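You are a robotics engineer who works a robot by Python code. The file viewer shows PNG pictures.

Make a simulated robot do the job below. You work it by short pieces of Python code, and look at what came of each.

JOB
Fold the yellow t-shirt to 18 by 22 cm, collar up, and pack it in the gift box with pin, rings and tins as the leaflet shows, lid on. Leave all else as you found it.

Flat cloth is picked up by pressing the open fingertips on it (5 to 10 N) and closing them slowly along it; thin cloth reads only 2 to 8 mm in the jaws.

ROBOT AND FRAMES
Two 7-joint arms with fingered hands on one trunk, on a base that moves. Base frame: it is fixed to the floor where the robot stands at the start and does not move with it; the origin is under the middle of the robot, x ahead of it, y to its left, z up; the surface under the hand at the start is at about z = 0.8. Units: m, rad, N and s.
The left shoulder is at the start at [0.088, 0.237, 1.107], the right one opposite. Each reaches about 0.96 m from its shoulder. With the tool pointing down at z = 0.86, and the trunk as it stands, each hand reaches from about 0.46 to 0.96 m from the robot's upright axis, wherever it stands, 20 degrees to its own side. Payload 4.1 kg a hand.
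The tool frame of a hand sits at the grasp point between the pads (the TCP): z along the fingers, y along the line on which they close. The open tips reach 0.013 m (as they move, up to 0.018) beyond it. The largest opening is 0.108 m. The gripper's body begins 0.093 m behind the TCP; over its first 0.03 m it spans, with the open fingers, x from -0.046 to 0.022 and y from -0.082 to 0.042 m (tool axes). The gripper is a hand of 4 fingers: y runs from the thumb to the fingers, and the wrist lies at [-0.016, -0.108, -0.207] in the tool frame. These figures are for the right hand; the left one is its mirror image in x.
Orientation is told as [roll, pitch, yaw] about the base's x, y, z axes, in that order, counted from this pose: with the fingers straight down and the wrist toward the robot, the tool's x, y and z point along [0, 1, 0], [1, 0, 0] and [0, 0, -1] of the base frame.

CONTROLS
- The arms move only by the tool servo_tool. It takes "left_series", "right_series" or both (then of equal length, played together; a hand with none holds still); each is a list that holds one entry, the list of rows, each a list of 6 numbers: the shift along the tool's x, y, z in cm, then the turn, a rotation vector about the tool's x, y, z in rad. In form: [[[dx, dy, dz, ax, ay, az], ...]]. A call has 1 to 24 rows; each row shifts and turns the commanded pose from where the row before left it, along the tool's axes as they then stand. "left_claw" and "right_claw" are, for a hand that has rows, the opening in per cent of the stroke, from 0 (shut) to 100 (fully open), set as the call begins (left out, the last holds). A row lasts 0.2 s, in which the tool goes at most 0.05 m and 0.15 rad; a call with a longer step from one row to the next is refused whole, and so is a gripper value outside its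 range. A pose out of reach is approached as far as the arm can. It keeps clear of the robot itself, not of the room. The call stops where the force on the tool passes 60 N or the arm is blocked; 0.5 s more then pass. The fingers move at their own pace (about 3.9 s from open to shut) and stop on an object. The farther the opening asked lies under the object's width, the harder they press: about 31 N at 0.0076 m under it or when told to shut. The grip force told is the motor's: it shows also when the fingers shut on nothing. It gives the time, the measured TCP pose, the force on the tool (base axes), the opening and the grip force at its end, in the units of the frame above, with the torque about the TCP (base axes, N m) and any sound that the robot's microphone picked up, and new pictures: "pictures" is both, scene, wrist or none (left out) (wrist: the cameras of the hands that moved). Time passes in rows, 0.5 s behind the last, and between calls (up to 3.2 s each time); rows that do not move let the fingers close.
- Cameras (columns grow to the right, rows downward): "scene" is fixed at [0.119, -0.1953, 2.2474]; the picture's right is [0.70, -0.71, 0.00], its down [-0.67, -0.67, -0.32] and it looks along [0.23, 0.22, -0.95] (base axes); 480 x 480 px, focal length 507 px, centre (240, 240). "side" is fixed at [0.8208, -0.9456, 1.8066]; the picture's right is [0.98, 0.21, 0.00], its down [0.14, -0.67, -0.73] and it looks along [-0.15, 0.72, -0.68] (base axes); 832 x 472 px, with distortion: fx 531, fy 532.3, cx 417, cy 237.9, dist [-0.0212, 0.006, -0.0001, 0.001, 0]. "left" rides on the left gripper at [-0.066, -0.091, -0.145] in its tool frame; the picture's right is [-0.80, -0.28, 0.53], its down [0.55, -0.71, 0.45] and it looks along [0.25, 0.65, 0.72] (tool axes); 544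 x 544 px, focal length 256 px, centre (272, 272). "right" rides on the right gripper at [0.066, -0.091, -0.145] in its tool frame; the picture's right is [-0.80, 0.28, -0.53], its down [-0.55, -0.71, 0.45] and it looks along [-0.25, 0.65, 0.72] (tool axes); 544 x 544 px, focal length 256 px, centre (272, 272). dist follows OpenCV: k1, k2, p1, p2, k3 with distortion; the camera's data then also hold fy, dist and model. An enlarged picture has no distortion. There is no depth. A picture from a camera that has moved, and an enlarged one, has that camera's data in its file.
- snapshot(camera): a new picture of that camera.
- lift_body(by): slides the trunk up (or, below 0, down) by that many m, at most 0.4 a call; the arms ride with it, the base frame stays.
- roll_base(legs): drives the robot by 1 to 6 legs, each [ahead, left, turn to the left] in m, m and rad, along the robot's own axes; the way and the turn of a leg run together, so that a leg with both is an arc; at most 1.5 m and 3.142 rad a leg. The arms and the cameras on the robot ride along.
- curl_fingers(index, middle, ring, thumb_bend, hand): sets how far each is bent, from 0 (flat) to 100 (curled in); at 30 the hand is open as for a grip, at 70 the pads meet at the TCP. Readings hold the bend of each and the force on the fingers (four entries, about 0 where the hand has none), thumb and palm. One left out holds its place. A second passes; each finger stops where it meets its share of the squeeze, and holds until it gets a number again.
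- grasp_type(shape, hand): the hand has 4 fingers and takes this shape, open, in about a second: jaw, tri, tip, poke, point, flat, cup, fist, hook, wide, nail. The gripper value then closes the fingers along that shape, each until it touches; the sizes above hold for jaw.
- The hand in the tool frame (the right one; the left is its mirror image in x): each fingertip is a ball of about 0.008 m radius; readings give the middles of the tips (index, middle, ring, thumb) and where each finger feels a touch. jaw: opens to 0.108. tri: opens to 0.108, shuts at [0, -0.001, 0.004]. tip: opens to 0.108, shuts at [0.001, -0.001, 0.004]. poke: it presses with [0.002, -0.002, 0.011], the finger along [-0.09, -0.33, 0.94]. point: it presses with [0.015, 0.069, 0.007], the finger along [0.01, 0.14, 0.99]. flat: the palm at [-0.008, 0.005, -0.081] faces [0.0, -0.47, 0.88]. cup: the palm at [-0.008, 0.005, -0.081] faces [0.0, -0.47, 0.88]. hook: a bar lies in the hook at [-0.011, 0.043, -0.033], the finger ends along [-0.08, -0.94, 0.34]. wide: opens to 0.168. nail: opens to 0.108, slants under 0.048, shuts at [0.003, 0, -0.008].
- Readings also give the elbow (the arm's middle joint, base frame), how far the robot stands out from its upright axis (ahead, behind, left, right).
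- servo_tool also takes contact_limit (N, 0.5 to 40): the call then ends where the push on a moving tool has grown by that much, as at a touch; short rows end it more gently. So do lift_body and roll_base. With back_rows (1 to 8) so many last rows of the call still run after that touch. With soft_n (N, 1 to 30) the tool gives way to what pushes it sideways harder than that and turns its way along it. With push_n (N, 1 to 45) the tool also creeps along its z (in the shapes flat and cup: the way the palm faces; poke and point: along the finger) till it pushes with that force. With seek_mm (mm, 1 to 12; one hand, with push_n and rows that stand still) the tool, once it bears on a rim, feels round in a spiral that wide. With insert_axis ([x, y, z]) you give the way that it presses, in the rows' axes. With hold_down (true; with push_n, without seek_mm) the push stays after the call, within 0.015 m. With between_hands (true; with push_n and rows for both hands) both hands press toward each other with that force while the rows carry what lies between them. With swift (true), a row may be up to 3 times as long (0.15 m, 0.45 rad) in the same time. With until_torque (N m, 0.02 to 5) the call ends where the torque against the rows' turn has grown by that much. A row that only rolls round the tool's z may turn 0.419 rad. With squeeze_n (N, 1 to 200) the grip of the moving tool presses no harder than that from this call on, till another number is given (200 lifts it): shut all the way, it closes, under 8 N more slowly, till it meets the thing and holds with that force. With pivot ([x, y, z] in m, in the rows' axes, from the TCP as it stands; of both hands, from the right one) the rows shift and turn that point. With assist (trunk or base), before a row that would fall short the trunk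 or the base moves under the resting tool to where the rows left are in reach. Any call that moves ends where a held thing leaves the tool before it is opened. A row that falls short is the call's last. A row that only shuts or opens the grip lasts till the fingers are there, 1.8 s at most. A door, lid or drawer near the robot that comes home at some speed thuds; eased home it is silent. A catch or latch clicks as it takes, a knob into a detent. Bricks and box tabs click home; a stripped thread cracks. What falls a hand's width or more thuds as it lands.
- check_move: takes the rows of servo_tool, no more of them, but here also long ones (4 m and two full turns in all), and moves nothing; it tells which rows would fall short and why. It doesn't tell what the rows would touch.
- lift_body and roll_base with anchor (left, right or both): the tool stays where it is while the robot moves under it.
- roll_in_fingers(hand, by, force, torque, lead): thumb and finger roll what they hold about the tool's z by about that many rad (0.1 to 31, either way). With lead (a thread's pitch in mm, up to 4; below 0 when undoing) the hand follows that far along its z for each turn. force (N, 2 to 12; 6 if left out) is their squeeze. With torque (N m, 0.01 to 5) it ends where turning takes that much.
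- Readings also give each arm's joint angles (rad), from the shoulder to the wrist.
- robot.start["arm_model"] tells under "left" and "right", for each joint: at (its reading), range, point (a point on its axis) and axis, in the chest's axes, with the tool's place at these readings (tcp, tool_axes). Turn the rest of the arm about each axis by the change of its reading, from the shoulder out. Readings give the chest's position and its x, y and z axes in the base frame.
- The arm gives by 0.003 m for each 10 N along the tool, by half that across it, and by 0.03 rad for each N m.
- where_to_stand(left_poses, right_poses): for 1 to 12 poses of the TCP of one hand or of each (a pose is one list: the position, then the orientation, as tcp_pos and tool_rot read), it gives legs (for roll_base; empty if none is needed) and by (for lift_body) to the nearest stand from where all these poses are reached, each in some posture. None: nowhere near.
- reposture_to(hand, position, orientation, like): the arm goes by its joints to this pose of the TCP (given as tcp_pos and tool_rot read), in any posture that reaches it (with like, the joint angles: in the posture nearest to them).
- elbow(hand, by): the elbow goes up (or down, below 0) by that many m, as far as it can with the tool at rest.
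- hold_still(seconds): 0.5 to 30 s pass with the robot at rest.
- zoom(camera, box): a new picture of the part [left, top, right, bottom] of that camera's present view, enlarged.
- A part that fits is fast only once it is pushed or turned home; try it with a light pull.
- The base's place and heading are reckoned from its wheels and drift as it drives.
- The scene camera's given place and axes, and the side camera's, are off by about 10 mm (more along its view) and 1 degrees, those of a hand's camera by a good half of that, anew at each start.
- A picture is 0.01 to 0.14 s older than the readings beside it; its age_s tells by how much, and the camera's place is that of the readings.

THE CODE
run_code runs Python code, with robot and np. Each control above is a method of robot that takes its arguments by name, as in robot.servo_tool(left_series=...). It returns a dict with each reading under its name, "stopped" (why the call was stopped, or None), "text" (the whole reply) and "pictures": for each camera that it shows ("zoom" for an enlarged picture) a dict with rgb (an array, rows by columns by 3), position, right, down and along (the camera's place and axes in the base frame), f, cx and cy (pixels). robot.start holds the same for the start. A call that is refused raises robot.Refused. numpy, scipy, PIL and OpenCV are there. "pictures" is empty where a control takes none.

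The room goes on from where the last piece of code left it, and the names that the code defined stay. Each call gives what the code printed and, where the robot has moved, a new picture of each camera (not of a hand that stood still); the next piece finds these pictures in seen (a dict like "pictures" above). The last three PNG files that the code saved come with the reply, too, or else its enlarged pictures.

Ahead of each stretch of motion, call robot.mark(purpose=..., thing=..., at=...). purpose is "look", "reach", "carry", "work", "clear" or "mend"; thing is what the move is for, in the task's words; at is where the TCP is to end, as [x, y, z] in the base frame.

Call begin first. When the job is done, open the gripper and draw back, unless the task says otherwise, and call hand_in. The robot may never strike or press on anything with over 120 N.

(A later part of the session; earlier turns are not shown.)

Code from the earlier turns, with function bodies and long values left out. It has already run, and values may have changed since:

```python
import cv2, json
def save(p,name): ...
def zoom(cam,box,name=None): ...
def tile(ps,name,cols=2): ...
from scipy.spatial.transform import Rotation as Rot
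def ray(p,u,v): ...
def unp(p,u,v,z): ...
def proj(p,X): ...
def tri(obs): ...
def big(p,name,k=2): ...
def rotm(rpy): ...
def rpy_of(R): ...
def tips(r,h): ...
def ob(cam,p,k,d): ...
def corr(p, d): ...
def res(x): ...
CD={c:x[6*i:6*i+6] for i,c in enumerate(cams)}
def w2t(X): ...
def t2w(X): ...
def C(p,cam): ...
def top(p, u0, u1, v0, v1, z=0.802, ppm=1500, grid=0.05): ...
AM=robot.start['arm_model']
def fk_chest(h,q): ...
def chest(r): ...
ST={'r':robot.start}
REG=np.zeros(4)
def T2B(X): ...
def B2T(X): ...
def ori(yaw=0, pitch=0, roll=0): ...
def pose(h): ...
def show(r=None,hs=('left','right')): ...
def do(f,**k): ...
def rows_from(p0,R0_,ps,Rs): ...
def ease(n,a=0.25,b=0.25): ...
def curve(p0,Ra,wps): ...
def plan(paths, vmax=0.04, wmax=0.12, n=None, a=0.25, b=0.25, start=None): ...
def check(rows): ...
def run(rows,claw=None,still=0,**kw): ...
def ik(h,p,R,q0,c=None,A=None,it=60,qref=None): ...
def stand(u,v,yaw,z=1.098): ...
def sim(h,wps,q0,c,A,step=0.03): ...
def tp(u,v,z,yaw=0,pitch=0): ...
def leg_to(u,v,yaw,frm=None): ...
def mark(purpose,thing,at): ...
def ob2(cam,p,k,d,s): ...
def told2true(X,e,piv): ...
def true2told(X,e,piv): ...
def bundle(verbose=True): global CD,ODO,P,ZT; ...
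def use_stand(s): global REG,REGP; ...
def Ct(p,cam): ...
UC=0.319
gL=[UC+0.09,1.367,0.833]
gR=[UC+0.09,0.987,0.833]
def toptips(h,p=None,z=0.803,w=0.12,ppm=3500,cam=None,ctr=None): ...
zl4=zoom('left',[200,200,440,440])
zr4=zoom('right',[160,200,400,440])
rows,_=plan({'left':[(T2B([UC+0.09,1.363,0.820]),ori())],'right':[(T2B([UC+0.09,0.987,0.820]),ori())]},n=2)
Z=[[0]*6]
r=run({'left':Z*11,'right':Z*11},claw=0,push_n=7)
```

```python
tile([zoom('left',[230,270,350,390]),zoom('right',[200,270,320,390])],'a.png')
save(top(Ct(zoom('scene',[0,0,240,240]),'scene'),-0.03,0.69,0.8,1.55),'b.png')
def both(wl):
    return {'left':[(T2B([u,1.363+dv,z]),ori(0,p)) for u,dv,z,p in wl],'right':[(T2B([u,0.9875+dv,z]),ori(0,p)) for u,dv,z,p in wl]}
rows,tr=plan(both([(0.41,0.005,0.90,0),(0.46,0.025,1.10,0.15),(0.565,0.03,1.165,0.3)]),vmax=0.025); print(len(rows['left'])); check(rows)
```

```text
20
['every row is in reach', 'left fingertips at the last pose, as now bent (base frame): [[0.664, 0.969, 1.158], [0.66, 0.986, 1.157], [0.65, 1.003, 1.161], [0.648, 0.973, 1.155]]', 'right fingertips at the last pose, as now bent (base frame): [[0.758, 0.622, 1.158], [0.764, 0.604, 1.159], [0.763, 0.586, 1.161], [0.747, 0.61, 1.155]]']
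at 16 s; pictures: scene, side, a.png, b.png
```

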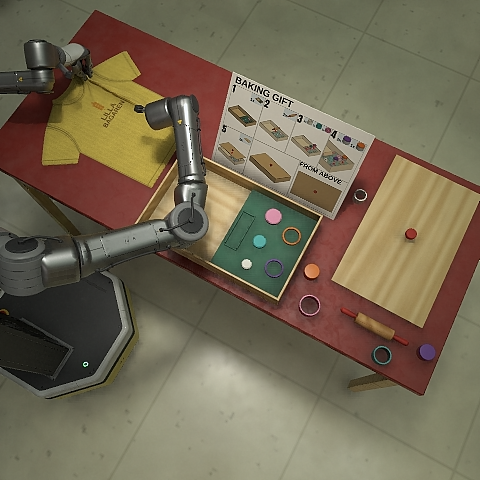

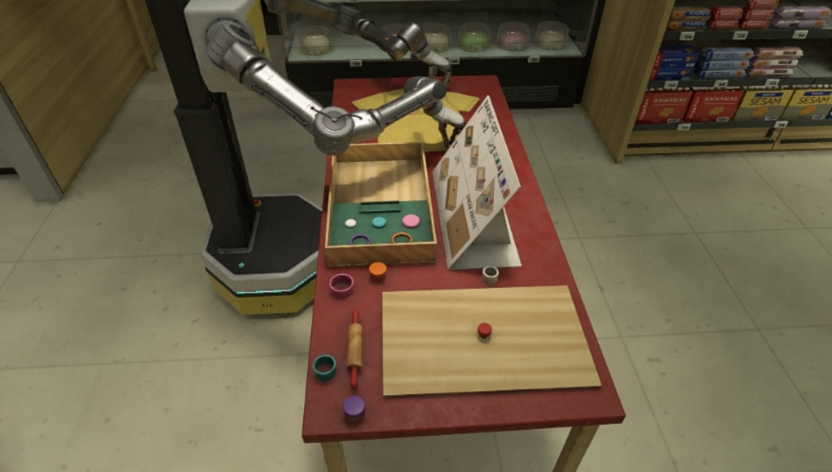

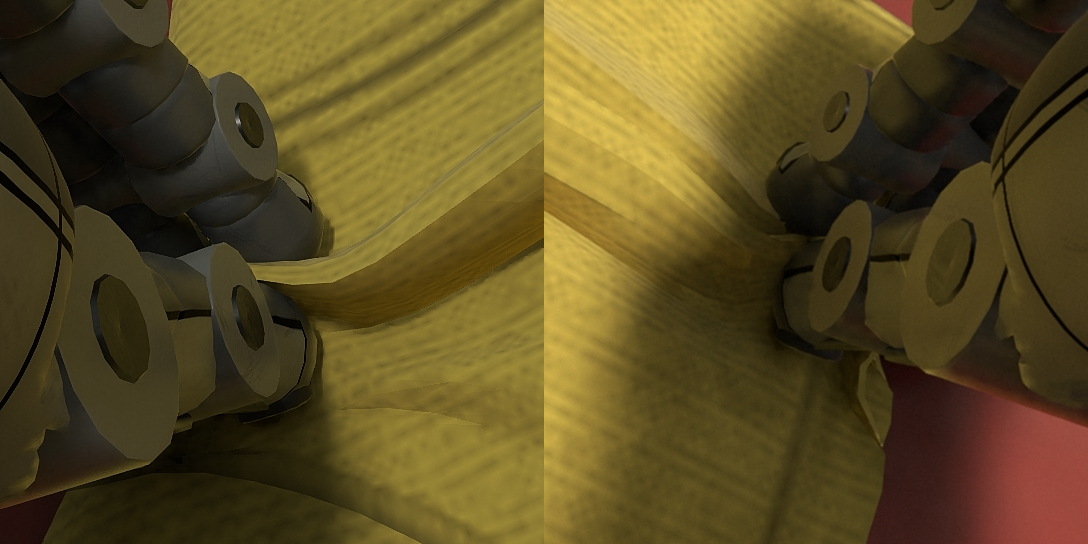

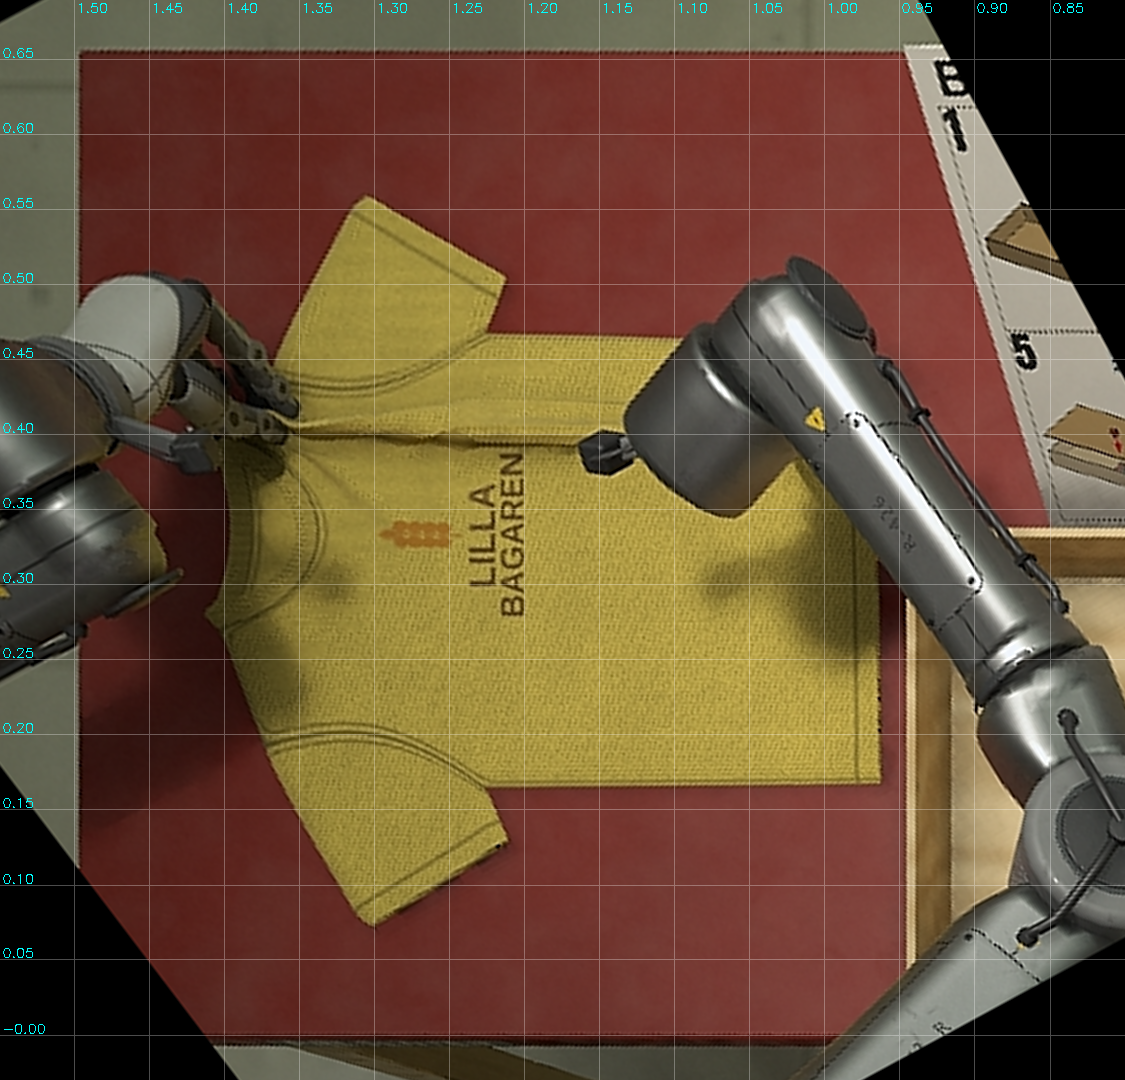

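```python
mark('work','yellow t-shirt',T2B([0.565,1.393,1.165]))
r=run(rows); show(); print(r['right_joint angles'],B2T(r['right_elbow']))
big(zoom('side',[330,0,570,160]),'a.png',1.3)
```

```text
t 20.7 stopped None {}
  left T [0.5659 1.3941 1.1617] rpy [-0.002 -0.298 -0.005] F [3.0, 2.9, 0.8] open 0.0 grip 31.4 ff [0.1, 0.0, 0.1, 0.0, 0.0, 0.0]
  right T [0.5632 1.0171 1.1623] rpy [-0.003 -0.307 -0.004] F [-1.9, 1.4, -0.3] open 0.0 grip 31.0 ff [0.0, 0.1, 0.0, 0.1, 0.0, 0.1]
[1.456, 0.702, -0.632, 0.969, -2.347, 1.204, -2.709] [0.1291 0.8384 1.203 ]
at 21 s; pictures: scene, right, left, side, a.png
```

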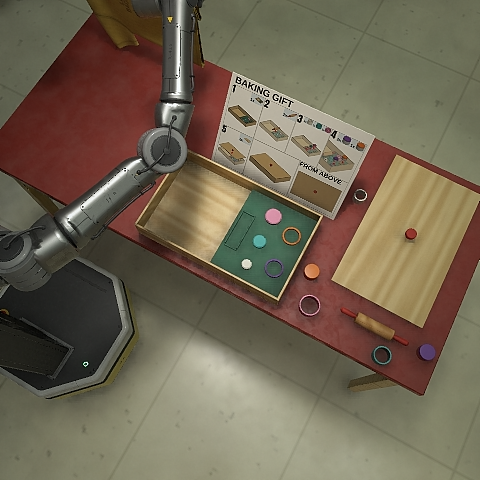

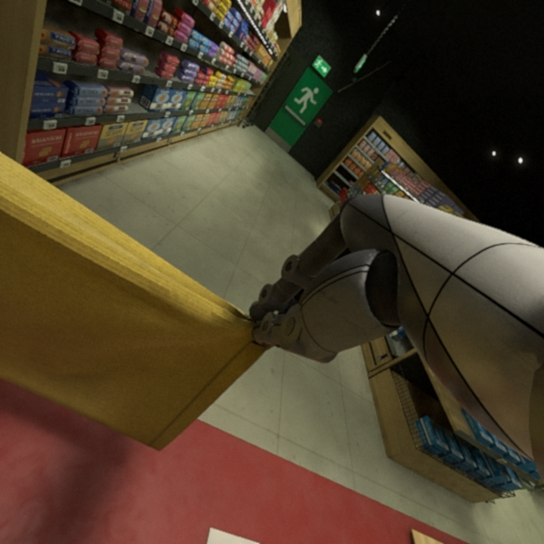

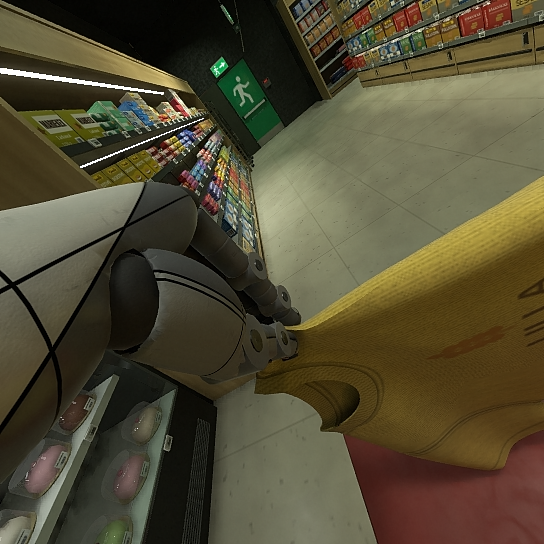

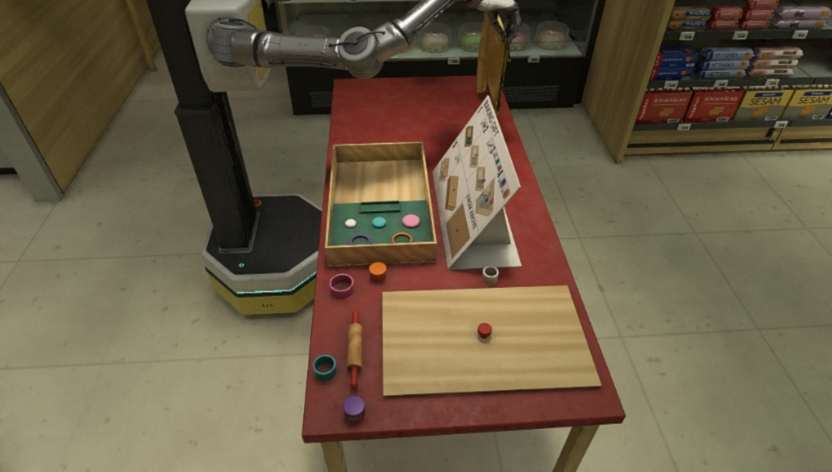

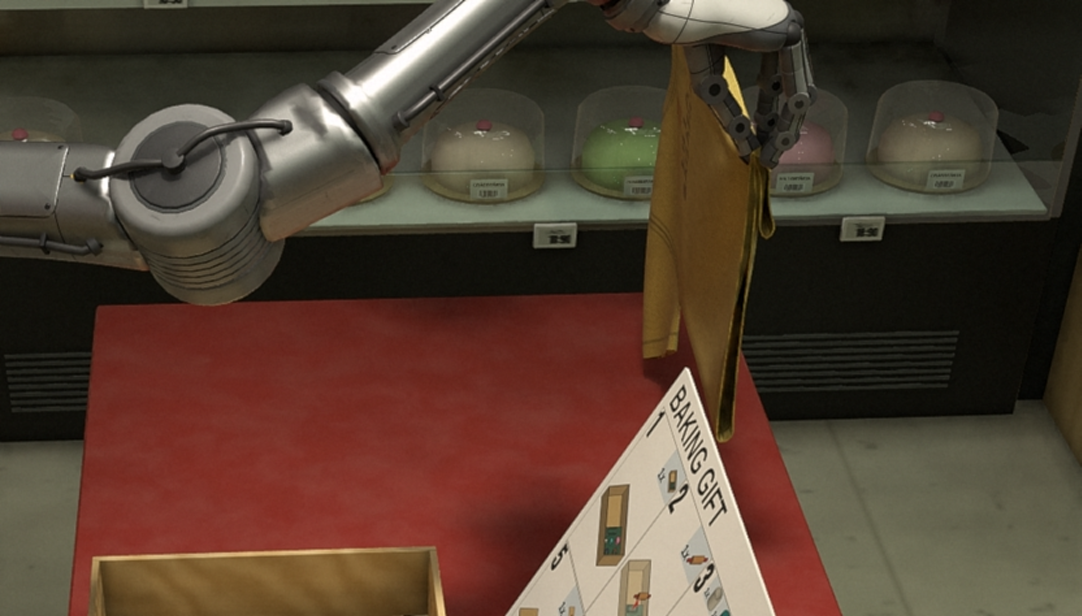

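```python
tile([zoom('scene',[70,0,210,140]),zoom('side',[455,0,545,120])['rgb'][:,200:680]],'a.png')
rows,tr=plan(both([(0.545,0.03,1.135,0.3),(0.39,0.03,0.985,0.3),(0.232,0.03,0.823,0.33)]),vmax=0.025,n=24,a=0.15,b=0.25); print(len(rows['left'])); check(rows)
```

```text
24
['every row is in reach', 'left fingertips at the last pose, as now bent (base frame): [[0.345, 0.877, 0.819], [0.341, 0.892, 0.818], [0.33, 0.91, 0.821], [0.33, 0.881, 0.815]]', 'right fingertips at the last pose, as now bent (base frame): [[0.439, 0.533, 0.819], [0.445, 0.515, 0.82], [0.445, 0.497, 0.822], [0.429, 0.522, 0.816]]']
at 22 s; pictures: scene, side, a.png
```

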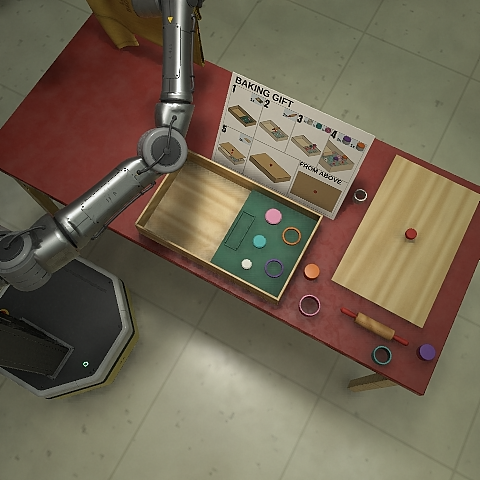

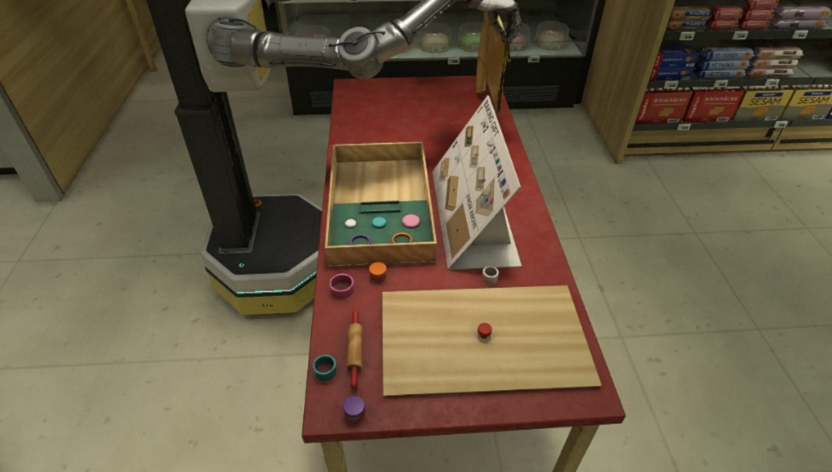

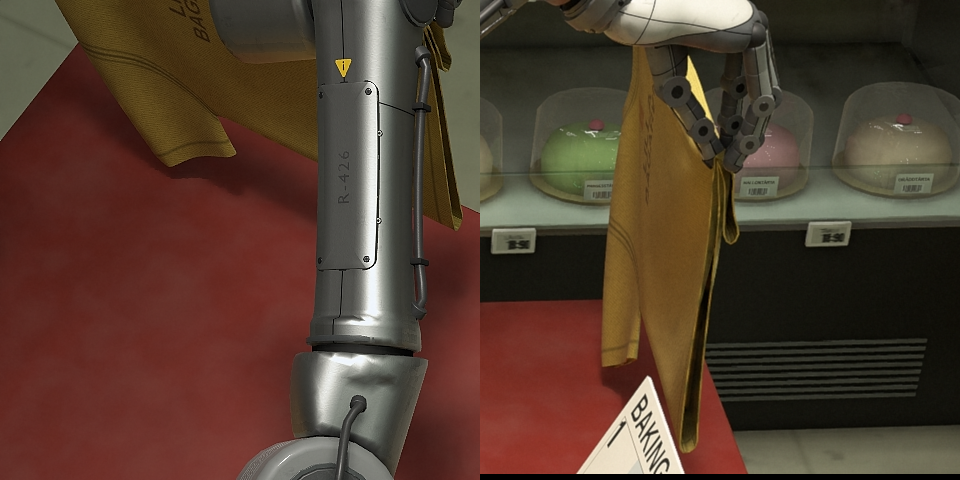

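```python
mark('work','yellow t-shirt',T2B([0.232,1.393,0.823]))
r=run(rows); show(); print(r['right_joint angles'],B2T(r['right_elbow']))
def shirtview(name='a.png',z=0.805):
    p=zoom('scene',[0,0,240,240]); save(top(Ct(p,'scene'),-0.03,0.69,0.8,1.55,z=z),name); return p
shirtview()
big(zoom('side',[310,60,530,185]),'b.png',1.3)
```

```text
t 29.1 stopped None {}
  left T [0.2322 1.3921 0.8224] rpy [-0.002 -0.33  -0.   ] F [1.2, 3.5, -1.3] open 0.0 grip 30.9 ff [0.0, 0.1, 0.0, 0.0, 0.1, 0.0]
  right T [0.2318 1.0199 0.8238] rpy [-0.002 -0.328 -0.004] F [-0.1, 0.4, 1.3] open 0.0 grip 30.4 ff [0.0, 0.0, 0.0, 0.1, 0.1, 0.0]
[1.967, 0.414, -2.56, 2.246, -2.864, 1.276, -0.243] [0.1297 0.9847 1.315 ]
at 29 s; pictures: scene, right, left, side, a.png, b.png
```

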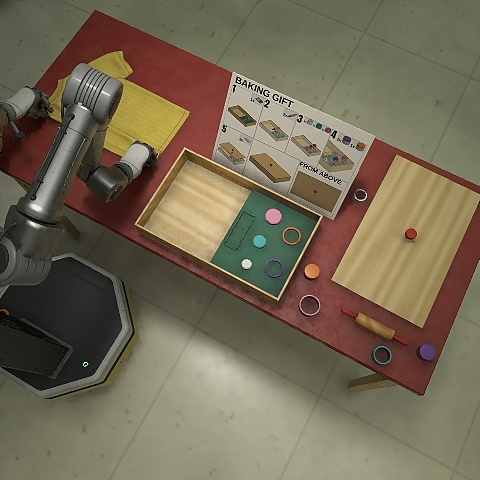

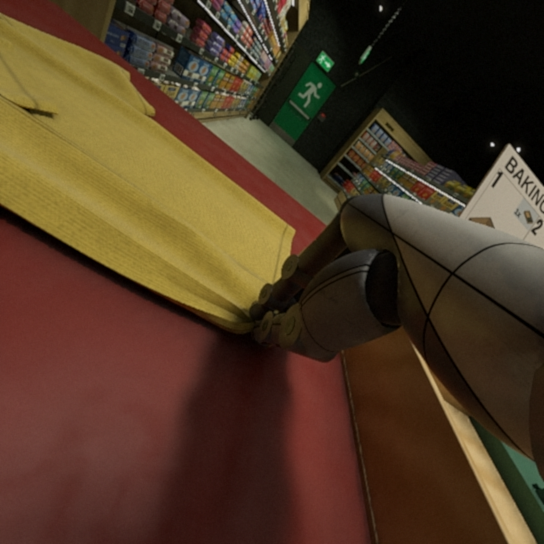

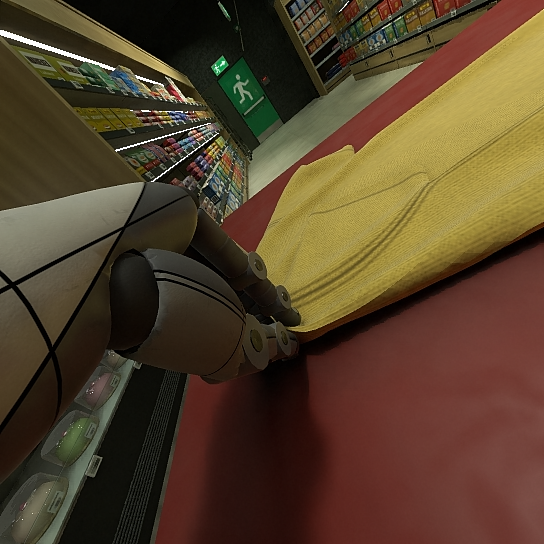

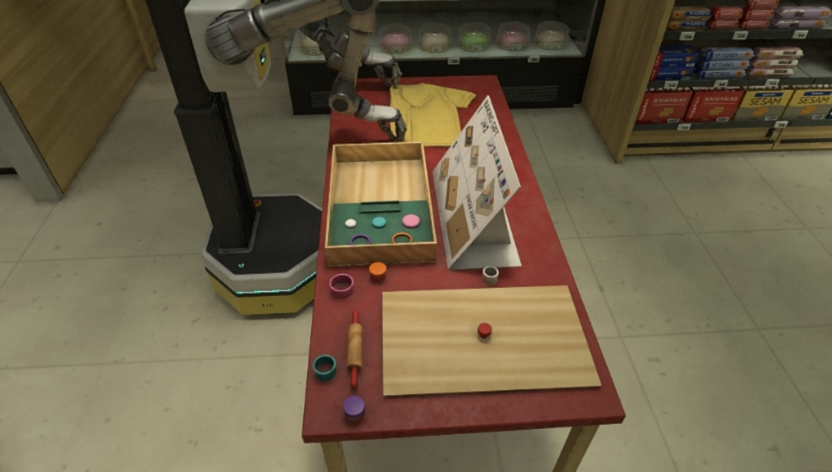

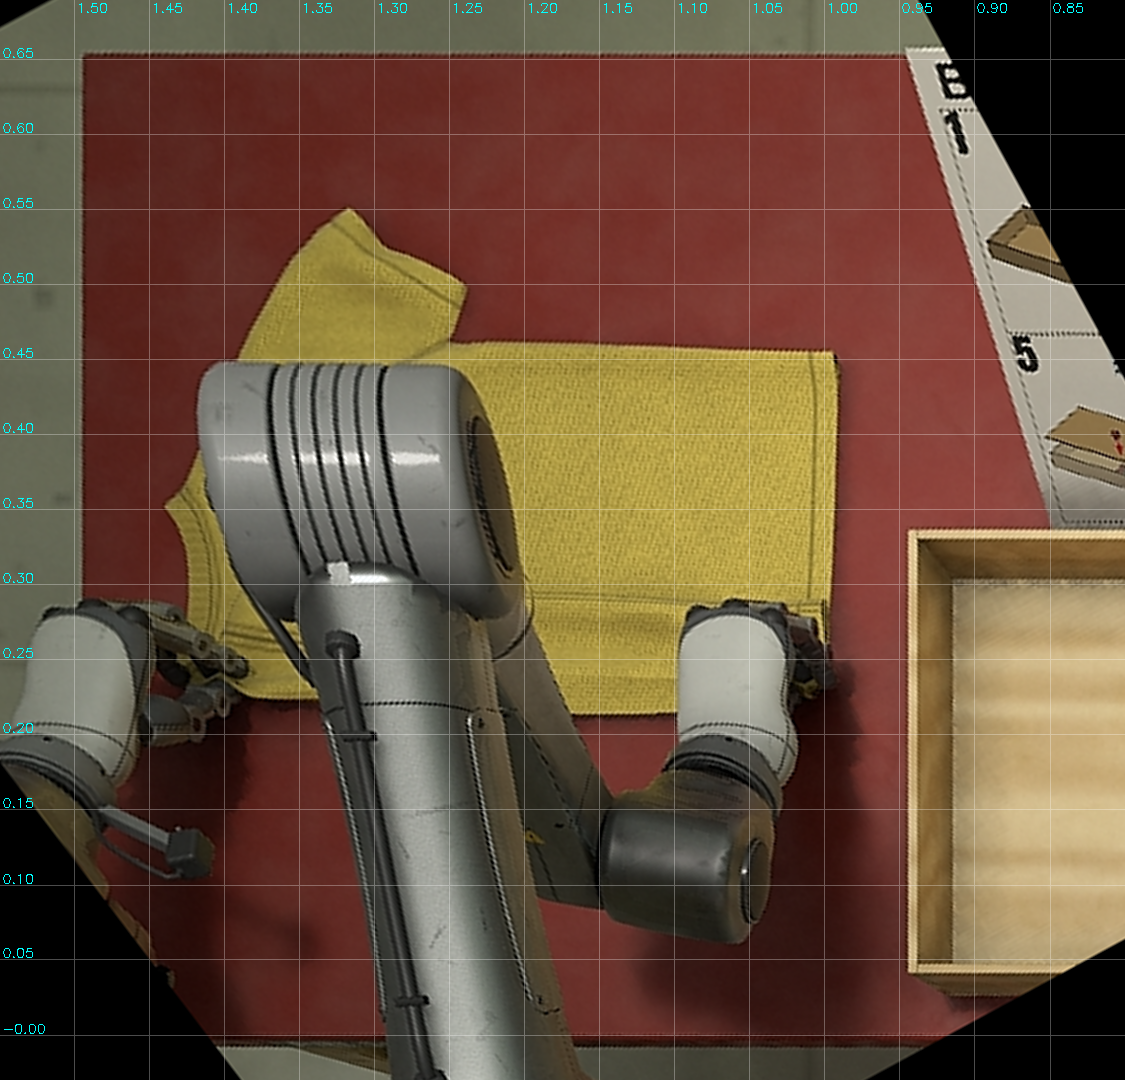

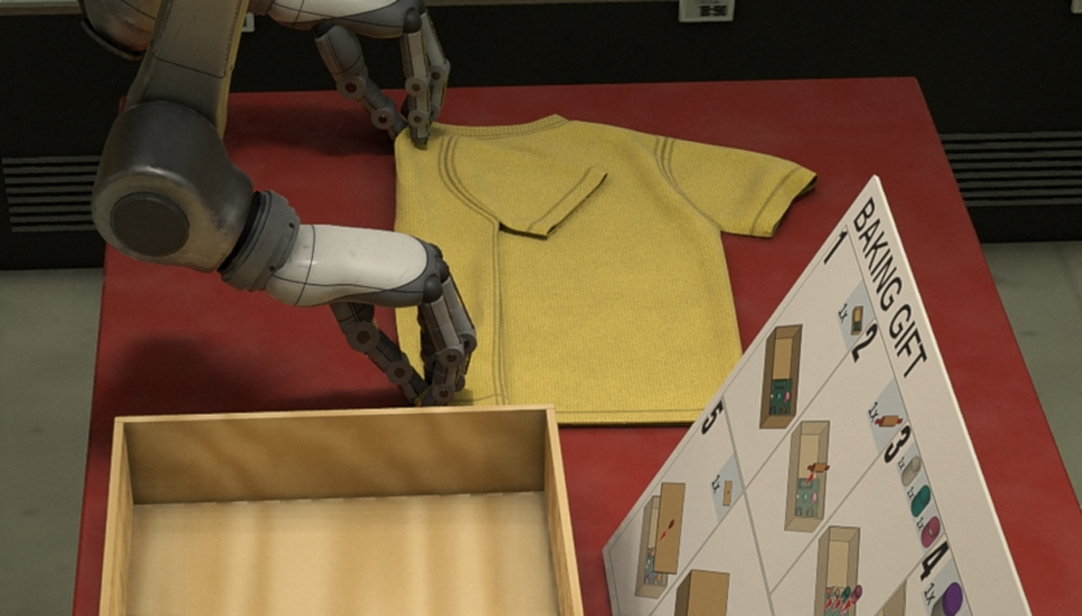

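```python
c,A=chest(ST['r'])
qa=sim('right',[(T2B([0.23,1.03,0.90]),ori(0,0.2)),(T2B([0.27,1.06,0.98]),ori(0,0.0))],ST['r']['right_joint angles'],c,A)
def sweep(h,qa,qb):
    for s in np.linspace(0,1,9):
        t,R,pts,ax=fk_chest(h,qa+(qb-qa)*s); X=c+A@t; R=A@R
        cam=X+R@np.array([0.066 if h=='right' else -0.066,-0.091,-0.145])
        print('%.2f'%s,B2T(X).round(2),'cam',B2T(cam).round(2),'wr',B2T(c+A@pts[5]).round(2),'elb',B2T(c+A@pts[3]).round(2))
qb,e,_=ik('right',T2B([0.42,1.03,0.93]),ori(),[0.9,0.8,-0.85,1.45,0.7,-1.2,0.8]); print(qb,e)
sweep('right',qa,qb)
```

```text
right [0.23 1.03 0.9 ] err 0.0003 [ 2.23  0.52 -2.56  2.27 -2.7   0.91 -0.36] elb [0.08 0.98 1.41] wr [0.08 1.01 1.08]
right [0.27 1.06 0.98] err 0.0003 [ 2.39  0.68 -2.56  1.93 -1.84  0.42 -1.34] elb [0.03 0.93 1.47] wr [0.16 1.04 1.19]
[ 0.9905  0.7212 -0.8352  1.7213  0.6819 -1.453   1.0014] 6.849037014533893e-06
0.00 [0.27 1.06 0.98] cam [0.18 1.13 1.13] wr [0.16 1.04 1.19] elb [0.03 0.93 1.47]
0.12 [0.22 1.22 0.97] cam [0.19 1.2  1.15] wr [0.15 1.1  1.16] elb [0.07 0.92 1.42]
0.25 [0.2  1.35 1.04] cam [0.22 1.23 1.17] wr [0.15 1.15 1.15] elb [0.1  0.9  1.37]
0.38 [0.24 1.4  1.13] cam [0.25 1.22 1.17] wr [0.15 1.18 1.16] elb [0.12 0.89 1.31]
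0.50 [0.32 1.37 1.19] cam [0.27 1.2  1.15] wr [0.17 1.19 1.18] elb [0.13 0.87 1.26]
0.62 [0.41 1.29 1.19] cam [0.28 1.18 1.12] wr [0.21 1.18 1.19] elb [0.13 0.85 1.2 ]
0.75 [0.47 1.19 1.13] cam [0.29 1.17 1.1 ] wr [0.25 1.14 1.19] elb [0.12 0.83 1.14]
0.88 [0.47 1.1  1.03] cam [0.3  1.15 1.09] wr [0.28 1.08 1.17] elb [0.1  0.81 1.09]
1.00 [0.42 1.03 0.93] cam [0.33 1.1  1.07] wr [0.31 1.01 1.14] elb [0.08 0.79 1.04]
at 29 s; pictures: none, as the robot has not moved
```

```python
for st in [(0.30,1.89,-np.pi/2),(0.05,1.86,-1.2)]:
    c,A=stand(*st,1.16); print(st)
    wl=lambda u,y:[(T2B([u,1.03,0.815]),ori(y,0.0)),(T2B([u,1.22,0.9]),ori(y,0.1)),(T2B([u,1.40,0.825]),ori(y,0.2)),(T2B([u,1.24,0.815]),ori(y,0)),(T2B([u,1.24,1.1]),ori(y,0))]
    sim('left',wl(0.365,-np.pi/2-0.5),ST['r']['left_joint angles'],c,A)
    sim('right',wl(0.235,-np.pi/2+0.5),[1.08,0.67,-0.76,1.14,-2.34,1.17,-2.57],c,A)
    sim('right',wl(0.235,-np.pi/2+0.5),[0.99,0.72,-0.84,1.72,0.68,-1.45,1.0],c,A)
```

```text
(0.3, 1.89, -1.5707963267948966)
left [0.365 1.03  0.815] err 0.0001 [ 1.26  0.34 -1.19  0.78  1.2  -0.78  0.22] elb [0.55 1.43 1.07] wr [0.43 1.12 1.02]
left [0.365 1.22  0.9  ] err 0.0001 [ 1.06  0.81 -1.15  1.94  0.7  -1.08  0.95] elb [0.74 1.49 1.07] wr [0.44 1.32 1.1 ]
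left [0.365 1.4   0.825] err 0.0000 [ 0.67  0.84 -1.27  2.37  0.09 -1.25  1.2 ] elb [0.78 1.59 0.97] wr [0.45 1.52 1.01]
left [0.365 1.24  0.815] err 0.0000 [ 0.99  0.75 -1.24  1.87  0.66 -1.05  0.95] elb [0.73 1.5  1.03] wr [0.43 1.33 1.02]
left [0.365 1.24  1.1  ] err 0.0000 [ 1.43  0.89 -1.    1.97  1.22 -1.35  0.89] elb [0.73 1.47 1.21] wr [0.43 1.33 1.31]
right [0.235 1.03  0.815] err 0.1209 [ 1.29  0.37 -1.22  0.46 -1.56  0.71 -2.99] elb [0.04 1.43 1.09] wr [0.17 1.13 1.02]
right [0.235 1.22  0.9  ] err 0.0678 [ 1.49  0.88 -1.54  1.63 -2.02  0.71 -2.31] elb [-0.12  1.47  1.21] wr [0.16 1.32 1.1 ]
right [0.235 1.4   0.825] err 0.0000 [ 1.22  0.94 -1.47  2.28 -2.72  1.09 -1.73] elb [-0.16  1.5   1.13] wr [0.15 1.52 1.01]
right [0.235 1.24  0.815] err 0.0000 [ 1.45  0.79 -1.66  1.56 -2.05  0.66 -2.26] elb [-0.09  1.45  1.18] wr [0.17 1.33 1.02]
right [0.235 1.24  1.1  ] err 0.0000 [ 1.81  0.98 -1.51  1.58 -1.51  0.96 -2.6 ] elb [-0.12  1.5   1.33] wr [0.17 1.33 1.31]
right [0.235 1.03  0.815] err 0.0001 [ 1.21  0.3  -0.99  0.76  1.06 -0.86  0.15] elb [0.06 1.44 1.05] wr [0.17 1.12 1.02]
right [0.235 1.22  0.9  ] err 0.0001 [ 0.91  0.69 -0.93  1.93  0.67 -1.23  0.78] elb [-0.12  1.51  1.01] wr [0.16 1.32 1.1 ]
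right [0.235 1.4   0.825] err 0.0000 [ 0.51  0.73 -1.08  2.37  0.12 -1.31  0.99] elb [-0.16  1.62  0.91] wr [0.15 1.52 1.01]
right [0.235 1.24  0.815] err 0.0000 [ 0.84  0.65 -1.02  1.86  0.62 -1.19  0.78] elb [-0.11  1.52  0.98] wr [0.17 1.33 1.02]
right [0.235 1.24  1.1  ] err 0.0000 [ 1.27  0.76 -0.76  1.96  1.12 -1.56  0.81] elb [-0.1   1.46  1.14] wr [0.17 1.33 1.31]
(0.05, 1.86, -1.2)
left [0.365 1.03  0.815] err 0.0603 [ 1.34  0.14 -1.11  0.43  1.57 -0.82 -0.48] elb [0.32 1.49 1.1 ] wr [0.41 1.17 1.  ]
left [0.365 1.22  0.9  ] err 0.0234 [ 1.16  0.8  -1.17  1.72  1.14 -0.82  0.34] elb [0.6  1.63 1.1 ] wr [0.44 1.32 1.1 ]
left [0.365 1.4   0.825] err 0.0000 [ 0.68  1.07 -1.11  2.23  0.61 -0.71  0.61] elb [0.65 1.8  1.03] wr [0.45 1.52 1.01]
left [0.365 1.24  0.815] err 0.0000 [ 1.09  0.75 -1.26  1.67  1.08 -0.8   0.35] elb [0.58 1.63 1.07] wr [0.43 1.33 1.02]
left [0.365 1.24  1.1  ] err 0.0000 [ 1.49  0.89 -1.07  1.73  1.52 -1.14  0.32] elb [0.59 1.62 1.23] wr [0.43 1.33 1.31]
right [0.235 1.03  0.815] err 0.0000 [ 1.13  0.45 -0.76  0.74 -2.3   0.95 -2.84] elb [-0.08  1.34  1.05] wr [0.17 1.12 1.02]
right [0.235 1.22  0.9  ] err 0.0001 [ 1.03  0.66 -0.81  1.73 -2.5   1.42 -2.22] elb [-0.17  1.33  1.04] wr [0.16 1.32 1.1 ]
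right [0.235 1.4   0.825] err 0.0001 [ 0.95  0.55 -1.12  2.18 -2.85  1.7  -1.76] elb [-0.14  1.36  0.99] wr [0.15 1.52 1.01]
right [0.235 1.24  0.815] err 0.0000 [ 0.89  0.57 -0.8   1.66 -2.57  1.4  -2.28] elb [-0.16  1.36  0.98] wr [0.17 1.33 1.02]
right [0.235 1.24  1.1  ] err 0.0000 [ 1.31  0.63 -0.58  1.64 -2.24  1.8  -2.34] elb [-0.12  1.31  1.14] wr [0.17 1.33 1.31]
right [0.235 1.03  0.815] err 0.0000 [ 1.07  0.44 -0.97  1.07  0.7  -1.02  0.72] elb [-0.09  1.35  1.02] wr [0.17 1.12 1.02]
right [0.235 1.22  0.9  ] err 0.0001 [ 0.91  0.58 -0.95  1.94  0.43 -1.52  1.14] elb [-0.16  1.36  0.99] wr [0.16 1.32 1.1 ]
right [0.235 1.4   0.825] err 0.0000 [ 0.68  0.44 -1.27  2.22 -0.06 -1.75  1.38] elb [-0.15  1.43  0.9 ] wr [0.15 1.52 1.01]
right [0.235 1.24  0.815] err 0.0000 [ 0.84  0.55 -1.04  1.86  0.42 -1.44  1.16] elb [-0.16  1.38  0.96] wr [0.17 1.33 1.02]
right [0.235 1.24  1.1  ] err 0.0000 [ 1.26  0.6  -0.73  1.97  0.89 -1.86  1.14] elb [-0.12  1.32  1.12] wr [0.17 1.33 1.31]
at 29 s; pictures: none, as the robot has not moved
```

```python
def ik_fix3(h,p,R,q0,j3,c,A,it=80):
    pc=A.T@(p-c); Rc=A.T@R; q=np.array(q0,float); q[2]=j3; idx=[0,1,3,4,5,6]
    for _ in range(it):
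        t,Rt,pts,ax=fk_chest(h,q); U,_,Vt=np.linalg.svd(Rt); Rt=U@Vt
        e=np.concatenate([pc-t,0.3*Rot.from_matrix(Rc@Rt.T).as_rotvec()])
        if np.linalg.norm(e)<3e-4: break
        J=np.concatenate([np.cross(ax,t-pts).T,0.3*ax.T])[:,idx]
        dq=J.T@np.linalg.solve(J@J.T+1e-4*np.eye(6),e); q[idx]+=dq*min(1,0.3/np.abs(dq).max())
    rg=np.array(AM[h]['range'])
    return q,np.linalg.norm(e),np.minimum(q-rg[:,0],rg[:,1]-q).min(),c+pts@A.T
def scan(h,X,R,q0,c,A,js=(-0.5,-0.8,-1.1,-1.4,-1.7,-2.0)):
    o=[]; q=q0
    for j in js:
        q,e,m,pts=ik_fix3(h,T2B(X),R,q,j,c,A); o.append('%.1f:%s(z%.2f)'%(j,('%.2f'%m if e<1e-3 else 'x'),pts[3][2]))
    print(h,X,' '.join(o))
for st in [(0.30,1.88,-np.pi/2),(0.22,1.88,-1.42)]:
    c,A=stand(*st,1.16); print(st)
    for v,z,p in[(1.03,0.815,0),(1.22,0.9,0.1),(1.40,0.825,0.2),(1.24,0.815,0),(1.24,1.1,0)]:
        scan('right',[0.235,v,z],ori(-np.pi/2+0.45,p),[1.08,0.67,-0.76,1.14,-2.34,1.17,-2.57],c,A)
        scan('left',[0.365,v,z],ori(-np.pi/2-0.55,p),ST['r']['left_joint angles'],c,A)
```

```text
(0.3, 1.88, -1.5707963267948966)
right [0.235, 1.03, 0.815] -0.5:-0.42(z1.05) -0.8:-0.38(z1.07) -1.1:-0.37(z1.08) -1.4:-0.37(z1.09) -1.7:-0.39(z1.11) -2.0:-0.45(z1.12)
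left [0.365, 1.03, 0.815] -0.5:0.57(z1.01) -0.8:0.68(z1.03) -1.1:0.77(z1.06) -1.4:0.82(z1.10) -1.7:0.82(z1.13) -2.0:0.57(z1.16)
right [0.235, 1.22, 0.9] -0.5:0.22(z0.97) -0.8:0.42(z1.05) -1.1:0.59(z1.12) -1.4:0.74(z1.19) -1.7:0.79(z1.25) -2.0:0.57(z1.31)
left [0.365, 1.22, 0.9] -0.5:0.49(z0.90) -0.8:0.56(z0.97) -1.1:0.54(z1.06) -1.4:0.54(z1.13) -1.7:0.54(z1.20) -2.0:0.57(z1.26)
right [0.235, 1.4, 0.825] -0.5:0.13(z0.86) -0.8:0.16(z0.95) -1.1:0.15(z1.03) -1.4:0.13(z1.11) -1.7:0.08(z1.18) -2.0:0.01(z1.25)
left [0.365, 1.4, 0.825] -0.5:0.15(z0.78) -0.8:0.13(z0.83) -1.1:0.12(z0.92) -1.4:0.12(z1.00) -1.7:0.13(z1.07) -2.0:0.15(z1.14)
right [0.235, 1.24, 0.815] -0.5:0.14(z0.92) -0.8:0.36(z0.99) -1.1:0.55(z1.06) -1.4:0.69(z1.13) -1.7:0.74(z1.19) -2.0:0.57(z1.25)
left [0.365, 1.24, 0.815] -0.5:0.50(z0.86) -0.8:0.64(z0.92) -1.1:0.62(z1.00) -1.4:0.61(z1.07) -1.7:0.61(z1.14) -2.0:0.57(z1.20)
right [0.235, 1.24, 1.1] -0.5:0.32(z1.12) -0.8:0.42(z1.19) -1.1:0.48(z1.25) -1.4:0.50(z1.31) -1.7:0.49(z1.36) -2.0:0.44(z1.41)
left [0.365, 1.24, 1.1] -0.5:0.20(z1.07) -0.8:0.50(z1.16) -1.1:0.51(z1.23) -1.4:0.50(z1.30) -1.7:0.50(z1.36) -2.0:0.50(z1.41)
(0.22, 1.88, -1.42)
right [0.235, 1.03, 0.815] -0.5:-0.17(z1.03) -0.8:-0.10(z1.06) -1.1:-0.05(z1.08) -1.4:-0.04(z1.10) -1.7:-0.05(z1.13) -2.0:-0.11(z1.15)
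left [0.365, 1.03, 0.815] -0.5:x(z1.07) -0.8:x(z1.08) -1.1:x(z1.09) -1.4:x(z1.10) -1.7:x(z1.12) -2.0:x(z1.14)
right [0.235, 1.22, 0.9] -0.5:0.35(z0.97) -0.8:0.49(z1.05) -1.1:0.59(z1.12) -1.4:0.65(z1.19) -1.7:0.69(z1.25) -2.0:0.57(z1.31)
left [0.365, 1.22, 0.9] -0.5:0.55(z0.91) -0.8:0.65(z0.98) -1.1:0.63(z1.06) -1.4:0.63(z1.13) -1.7:0.63(z1.20) -2.0:0.57(z1.26)
right [0.235, 1.4, 0.825] -0.5:-0.06(z0.84) -0.8:0.03(z0.93) -1.1:0.08(z1.01) -1.4:0.10(z1.10) -1.7:0.11(z1.17) -2.0:0.11(z1.25)
left [0.365, 1.4, 0.825] -0.5:0.17(z0.80) -0.8:0.16(z0.87) -1.1:0.16(z0.95) -1.4:0.17(z1.03) -1.7:0.20(z1.09) -2.0:0.23(z1.16)
right [0.235, 1.24, 0.815] -0.5:0.27(z0.92) -0.8:0.42(z0.99) -1.1:0.53(z1.07) -1.4:0.60(z1.13) -1.7:0.65(z1.20) -2.0:0.57(z1.26)
left [0.365, 1.24, 0.815] -0.5:0.55(z0.87) -0.8:0.72(z0.93) -1.1:0.70(z1.01) -1.4:0.69(z1.08) -1.7:0.69(z1.14) -2.0:0.57(z1.20)
right [0.235, 1.24, 1.1] -0.5:0.27(z1.13) -0.8:0.49(z1.20) -1.1:0.65(z1.26) -1.4:0.69(z1.32) -1.7:0.70(z1.37) -2.0:0.57(z1.42)
left [0.365, 1.24, 1.1] -0.5:0.28(z1.08) -0.8:0.57(z1.16) -1.1:0.60(z1.23) -1.4:0.60(z1.30) -1.7:0.59(z1.36) -2.0:0.57(z1.42)
at 29 s; pictures: none, as the robot has not moved
```

```python
mark('reach','yellow t-shirt',T2B([0.512,1.325,0.84]))
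rows,tr=plan({'left':[(T2B([0.226,1.392,0.855]),ori(0,0.33)),(T2B([0.27,1.385,0.895]),ori(0,0.28)),(T2B([0.47,1.335,0.885]),ori(0,0.05)),(T2B([0.510,1.325,0.842]),ori())],
              'right':[(T2B([0.226,1.02,0.855]),ori(0,0.33)),(T2B([0.26,1.02,0.895]),ori(0,0.28)),(T2B([0.40,1.02,0.88]),ori(0,0.05)),(T2B([0.430,1.019,0.838]),ori())]},vmax=0.026,a=0.3)
rows={h:Z*4+r for h,r in rows.items()}
print(len(rows['left'])); check(rows)
```

```text
20
['every row is in reach', 'left fingertips at the last pose, as now bent (base frame): [[0.629, 0.888, 0.837], [0.625, 0.904, 0.836], [0.615, 0.922, 0.841], [0.613, 0.892, 0.838]]', 'right fingertips at the last pose, as now bent (base frame): [[0.628, 0.586, 0.832], [0.634, 0.568, 0.833], [0.635, 0.551, 0.836], [0.619, 0.575, 0.833]]']
at 29 s; pictures: scene, side
```

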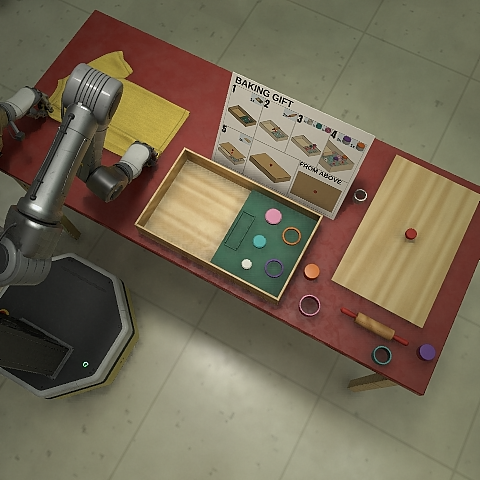

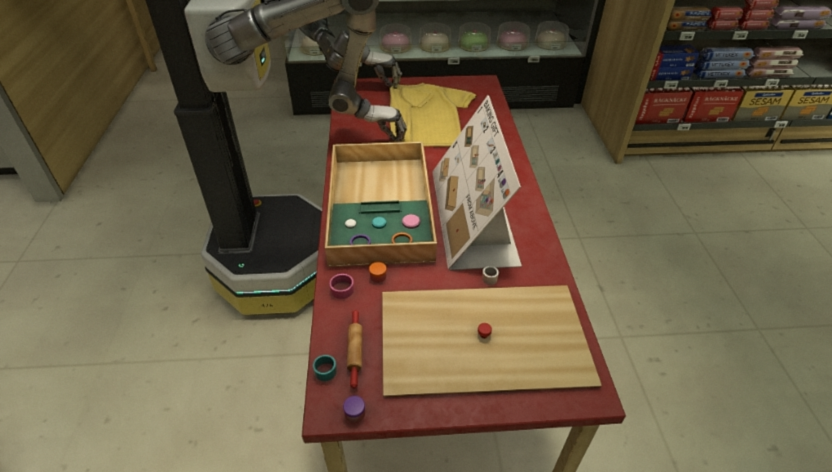

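```python
r=run(rows,claw={'left':38,'right':32}); show(); print(r['right_joint angles'],B2T(r['right_elbow']))
shirtview()
big(zoom('side',[310,60,530,185]),'b.png',1.3)
sl=robot.snapshot(camera='left')['pictures']['left']; sr=robot.snapshot(camera='right')['pictures']['right']
tile([toptips('left',sl),toptips('right',sr)],'c.png')
```

```text
t 34.9 stopped None {}
  left T [0.51   1.3259 0.8417] rpy [-0.002 -0.007 -0.   ] F [1.5, 0.7, -0.2] open 0.0422 grip 0.1 ff [0.0, 0.0, 0.0, 0.0, 0.1, 0.0]
  right T [0.4302 1.0174 0.8376] rpy [ 0.003 -0.002  0.005] F [-0.5, -1.0, 0.9] open 0.0342 grip 0.2 ff [0.0, 0.1, 0.1, 0.0, 0.0, 0.0]
[1.744, 0.756, -2.173, 1.311, -1.768, 0.49, -1.93] [0.1217 0.8457 1.269 ]
at 35 s; pictures: scene, right, left, side, a.png, b.png, c.png
```

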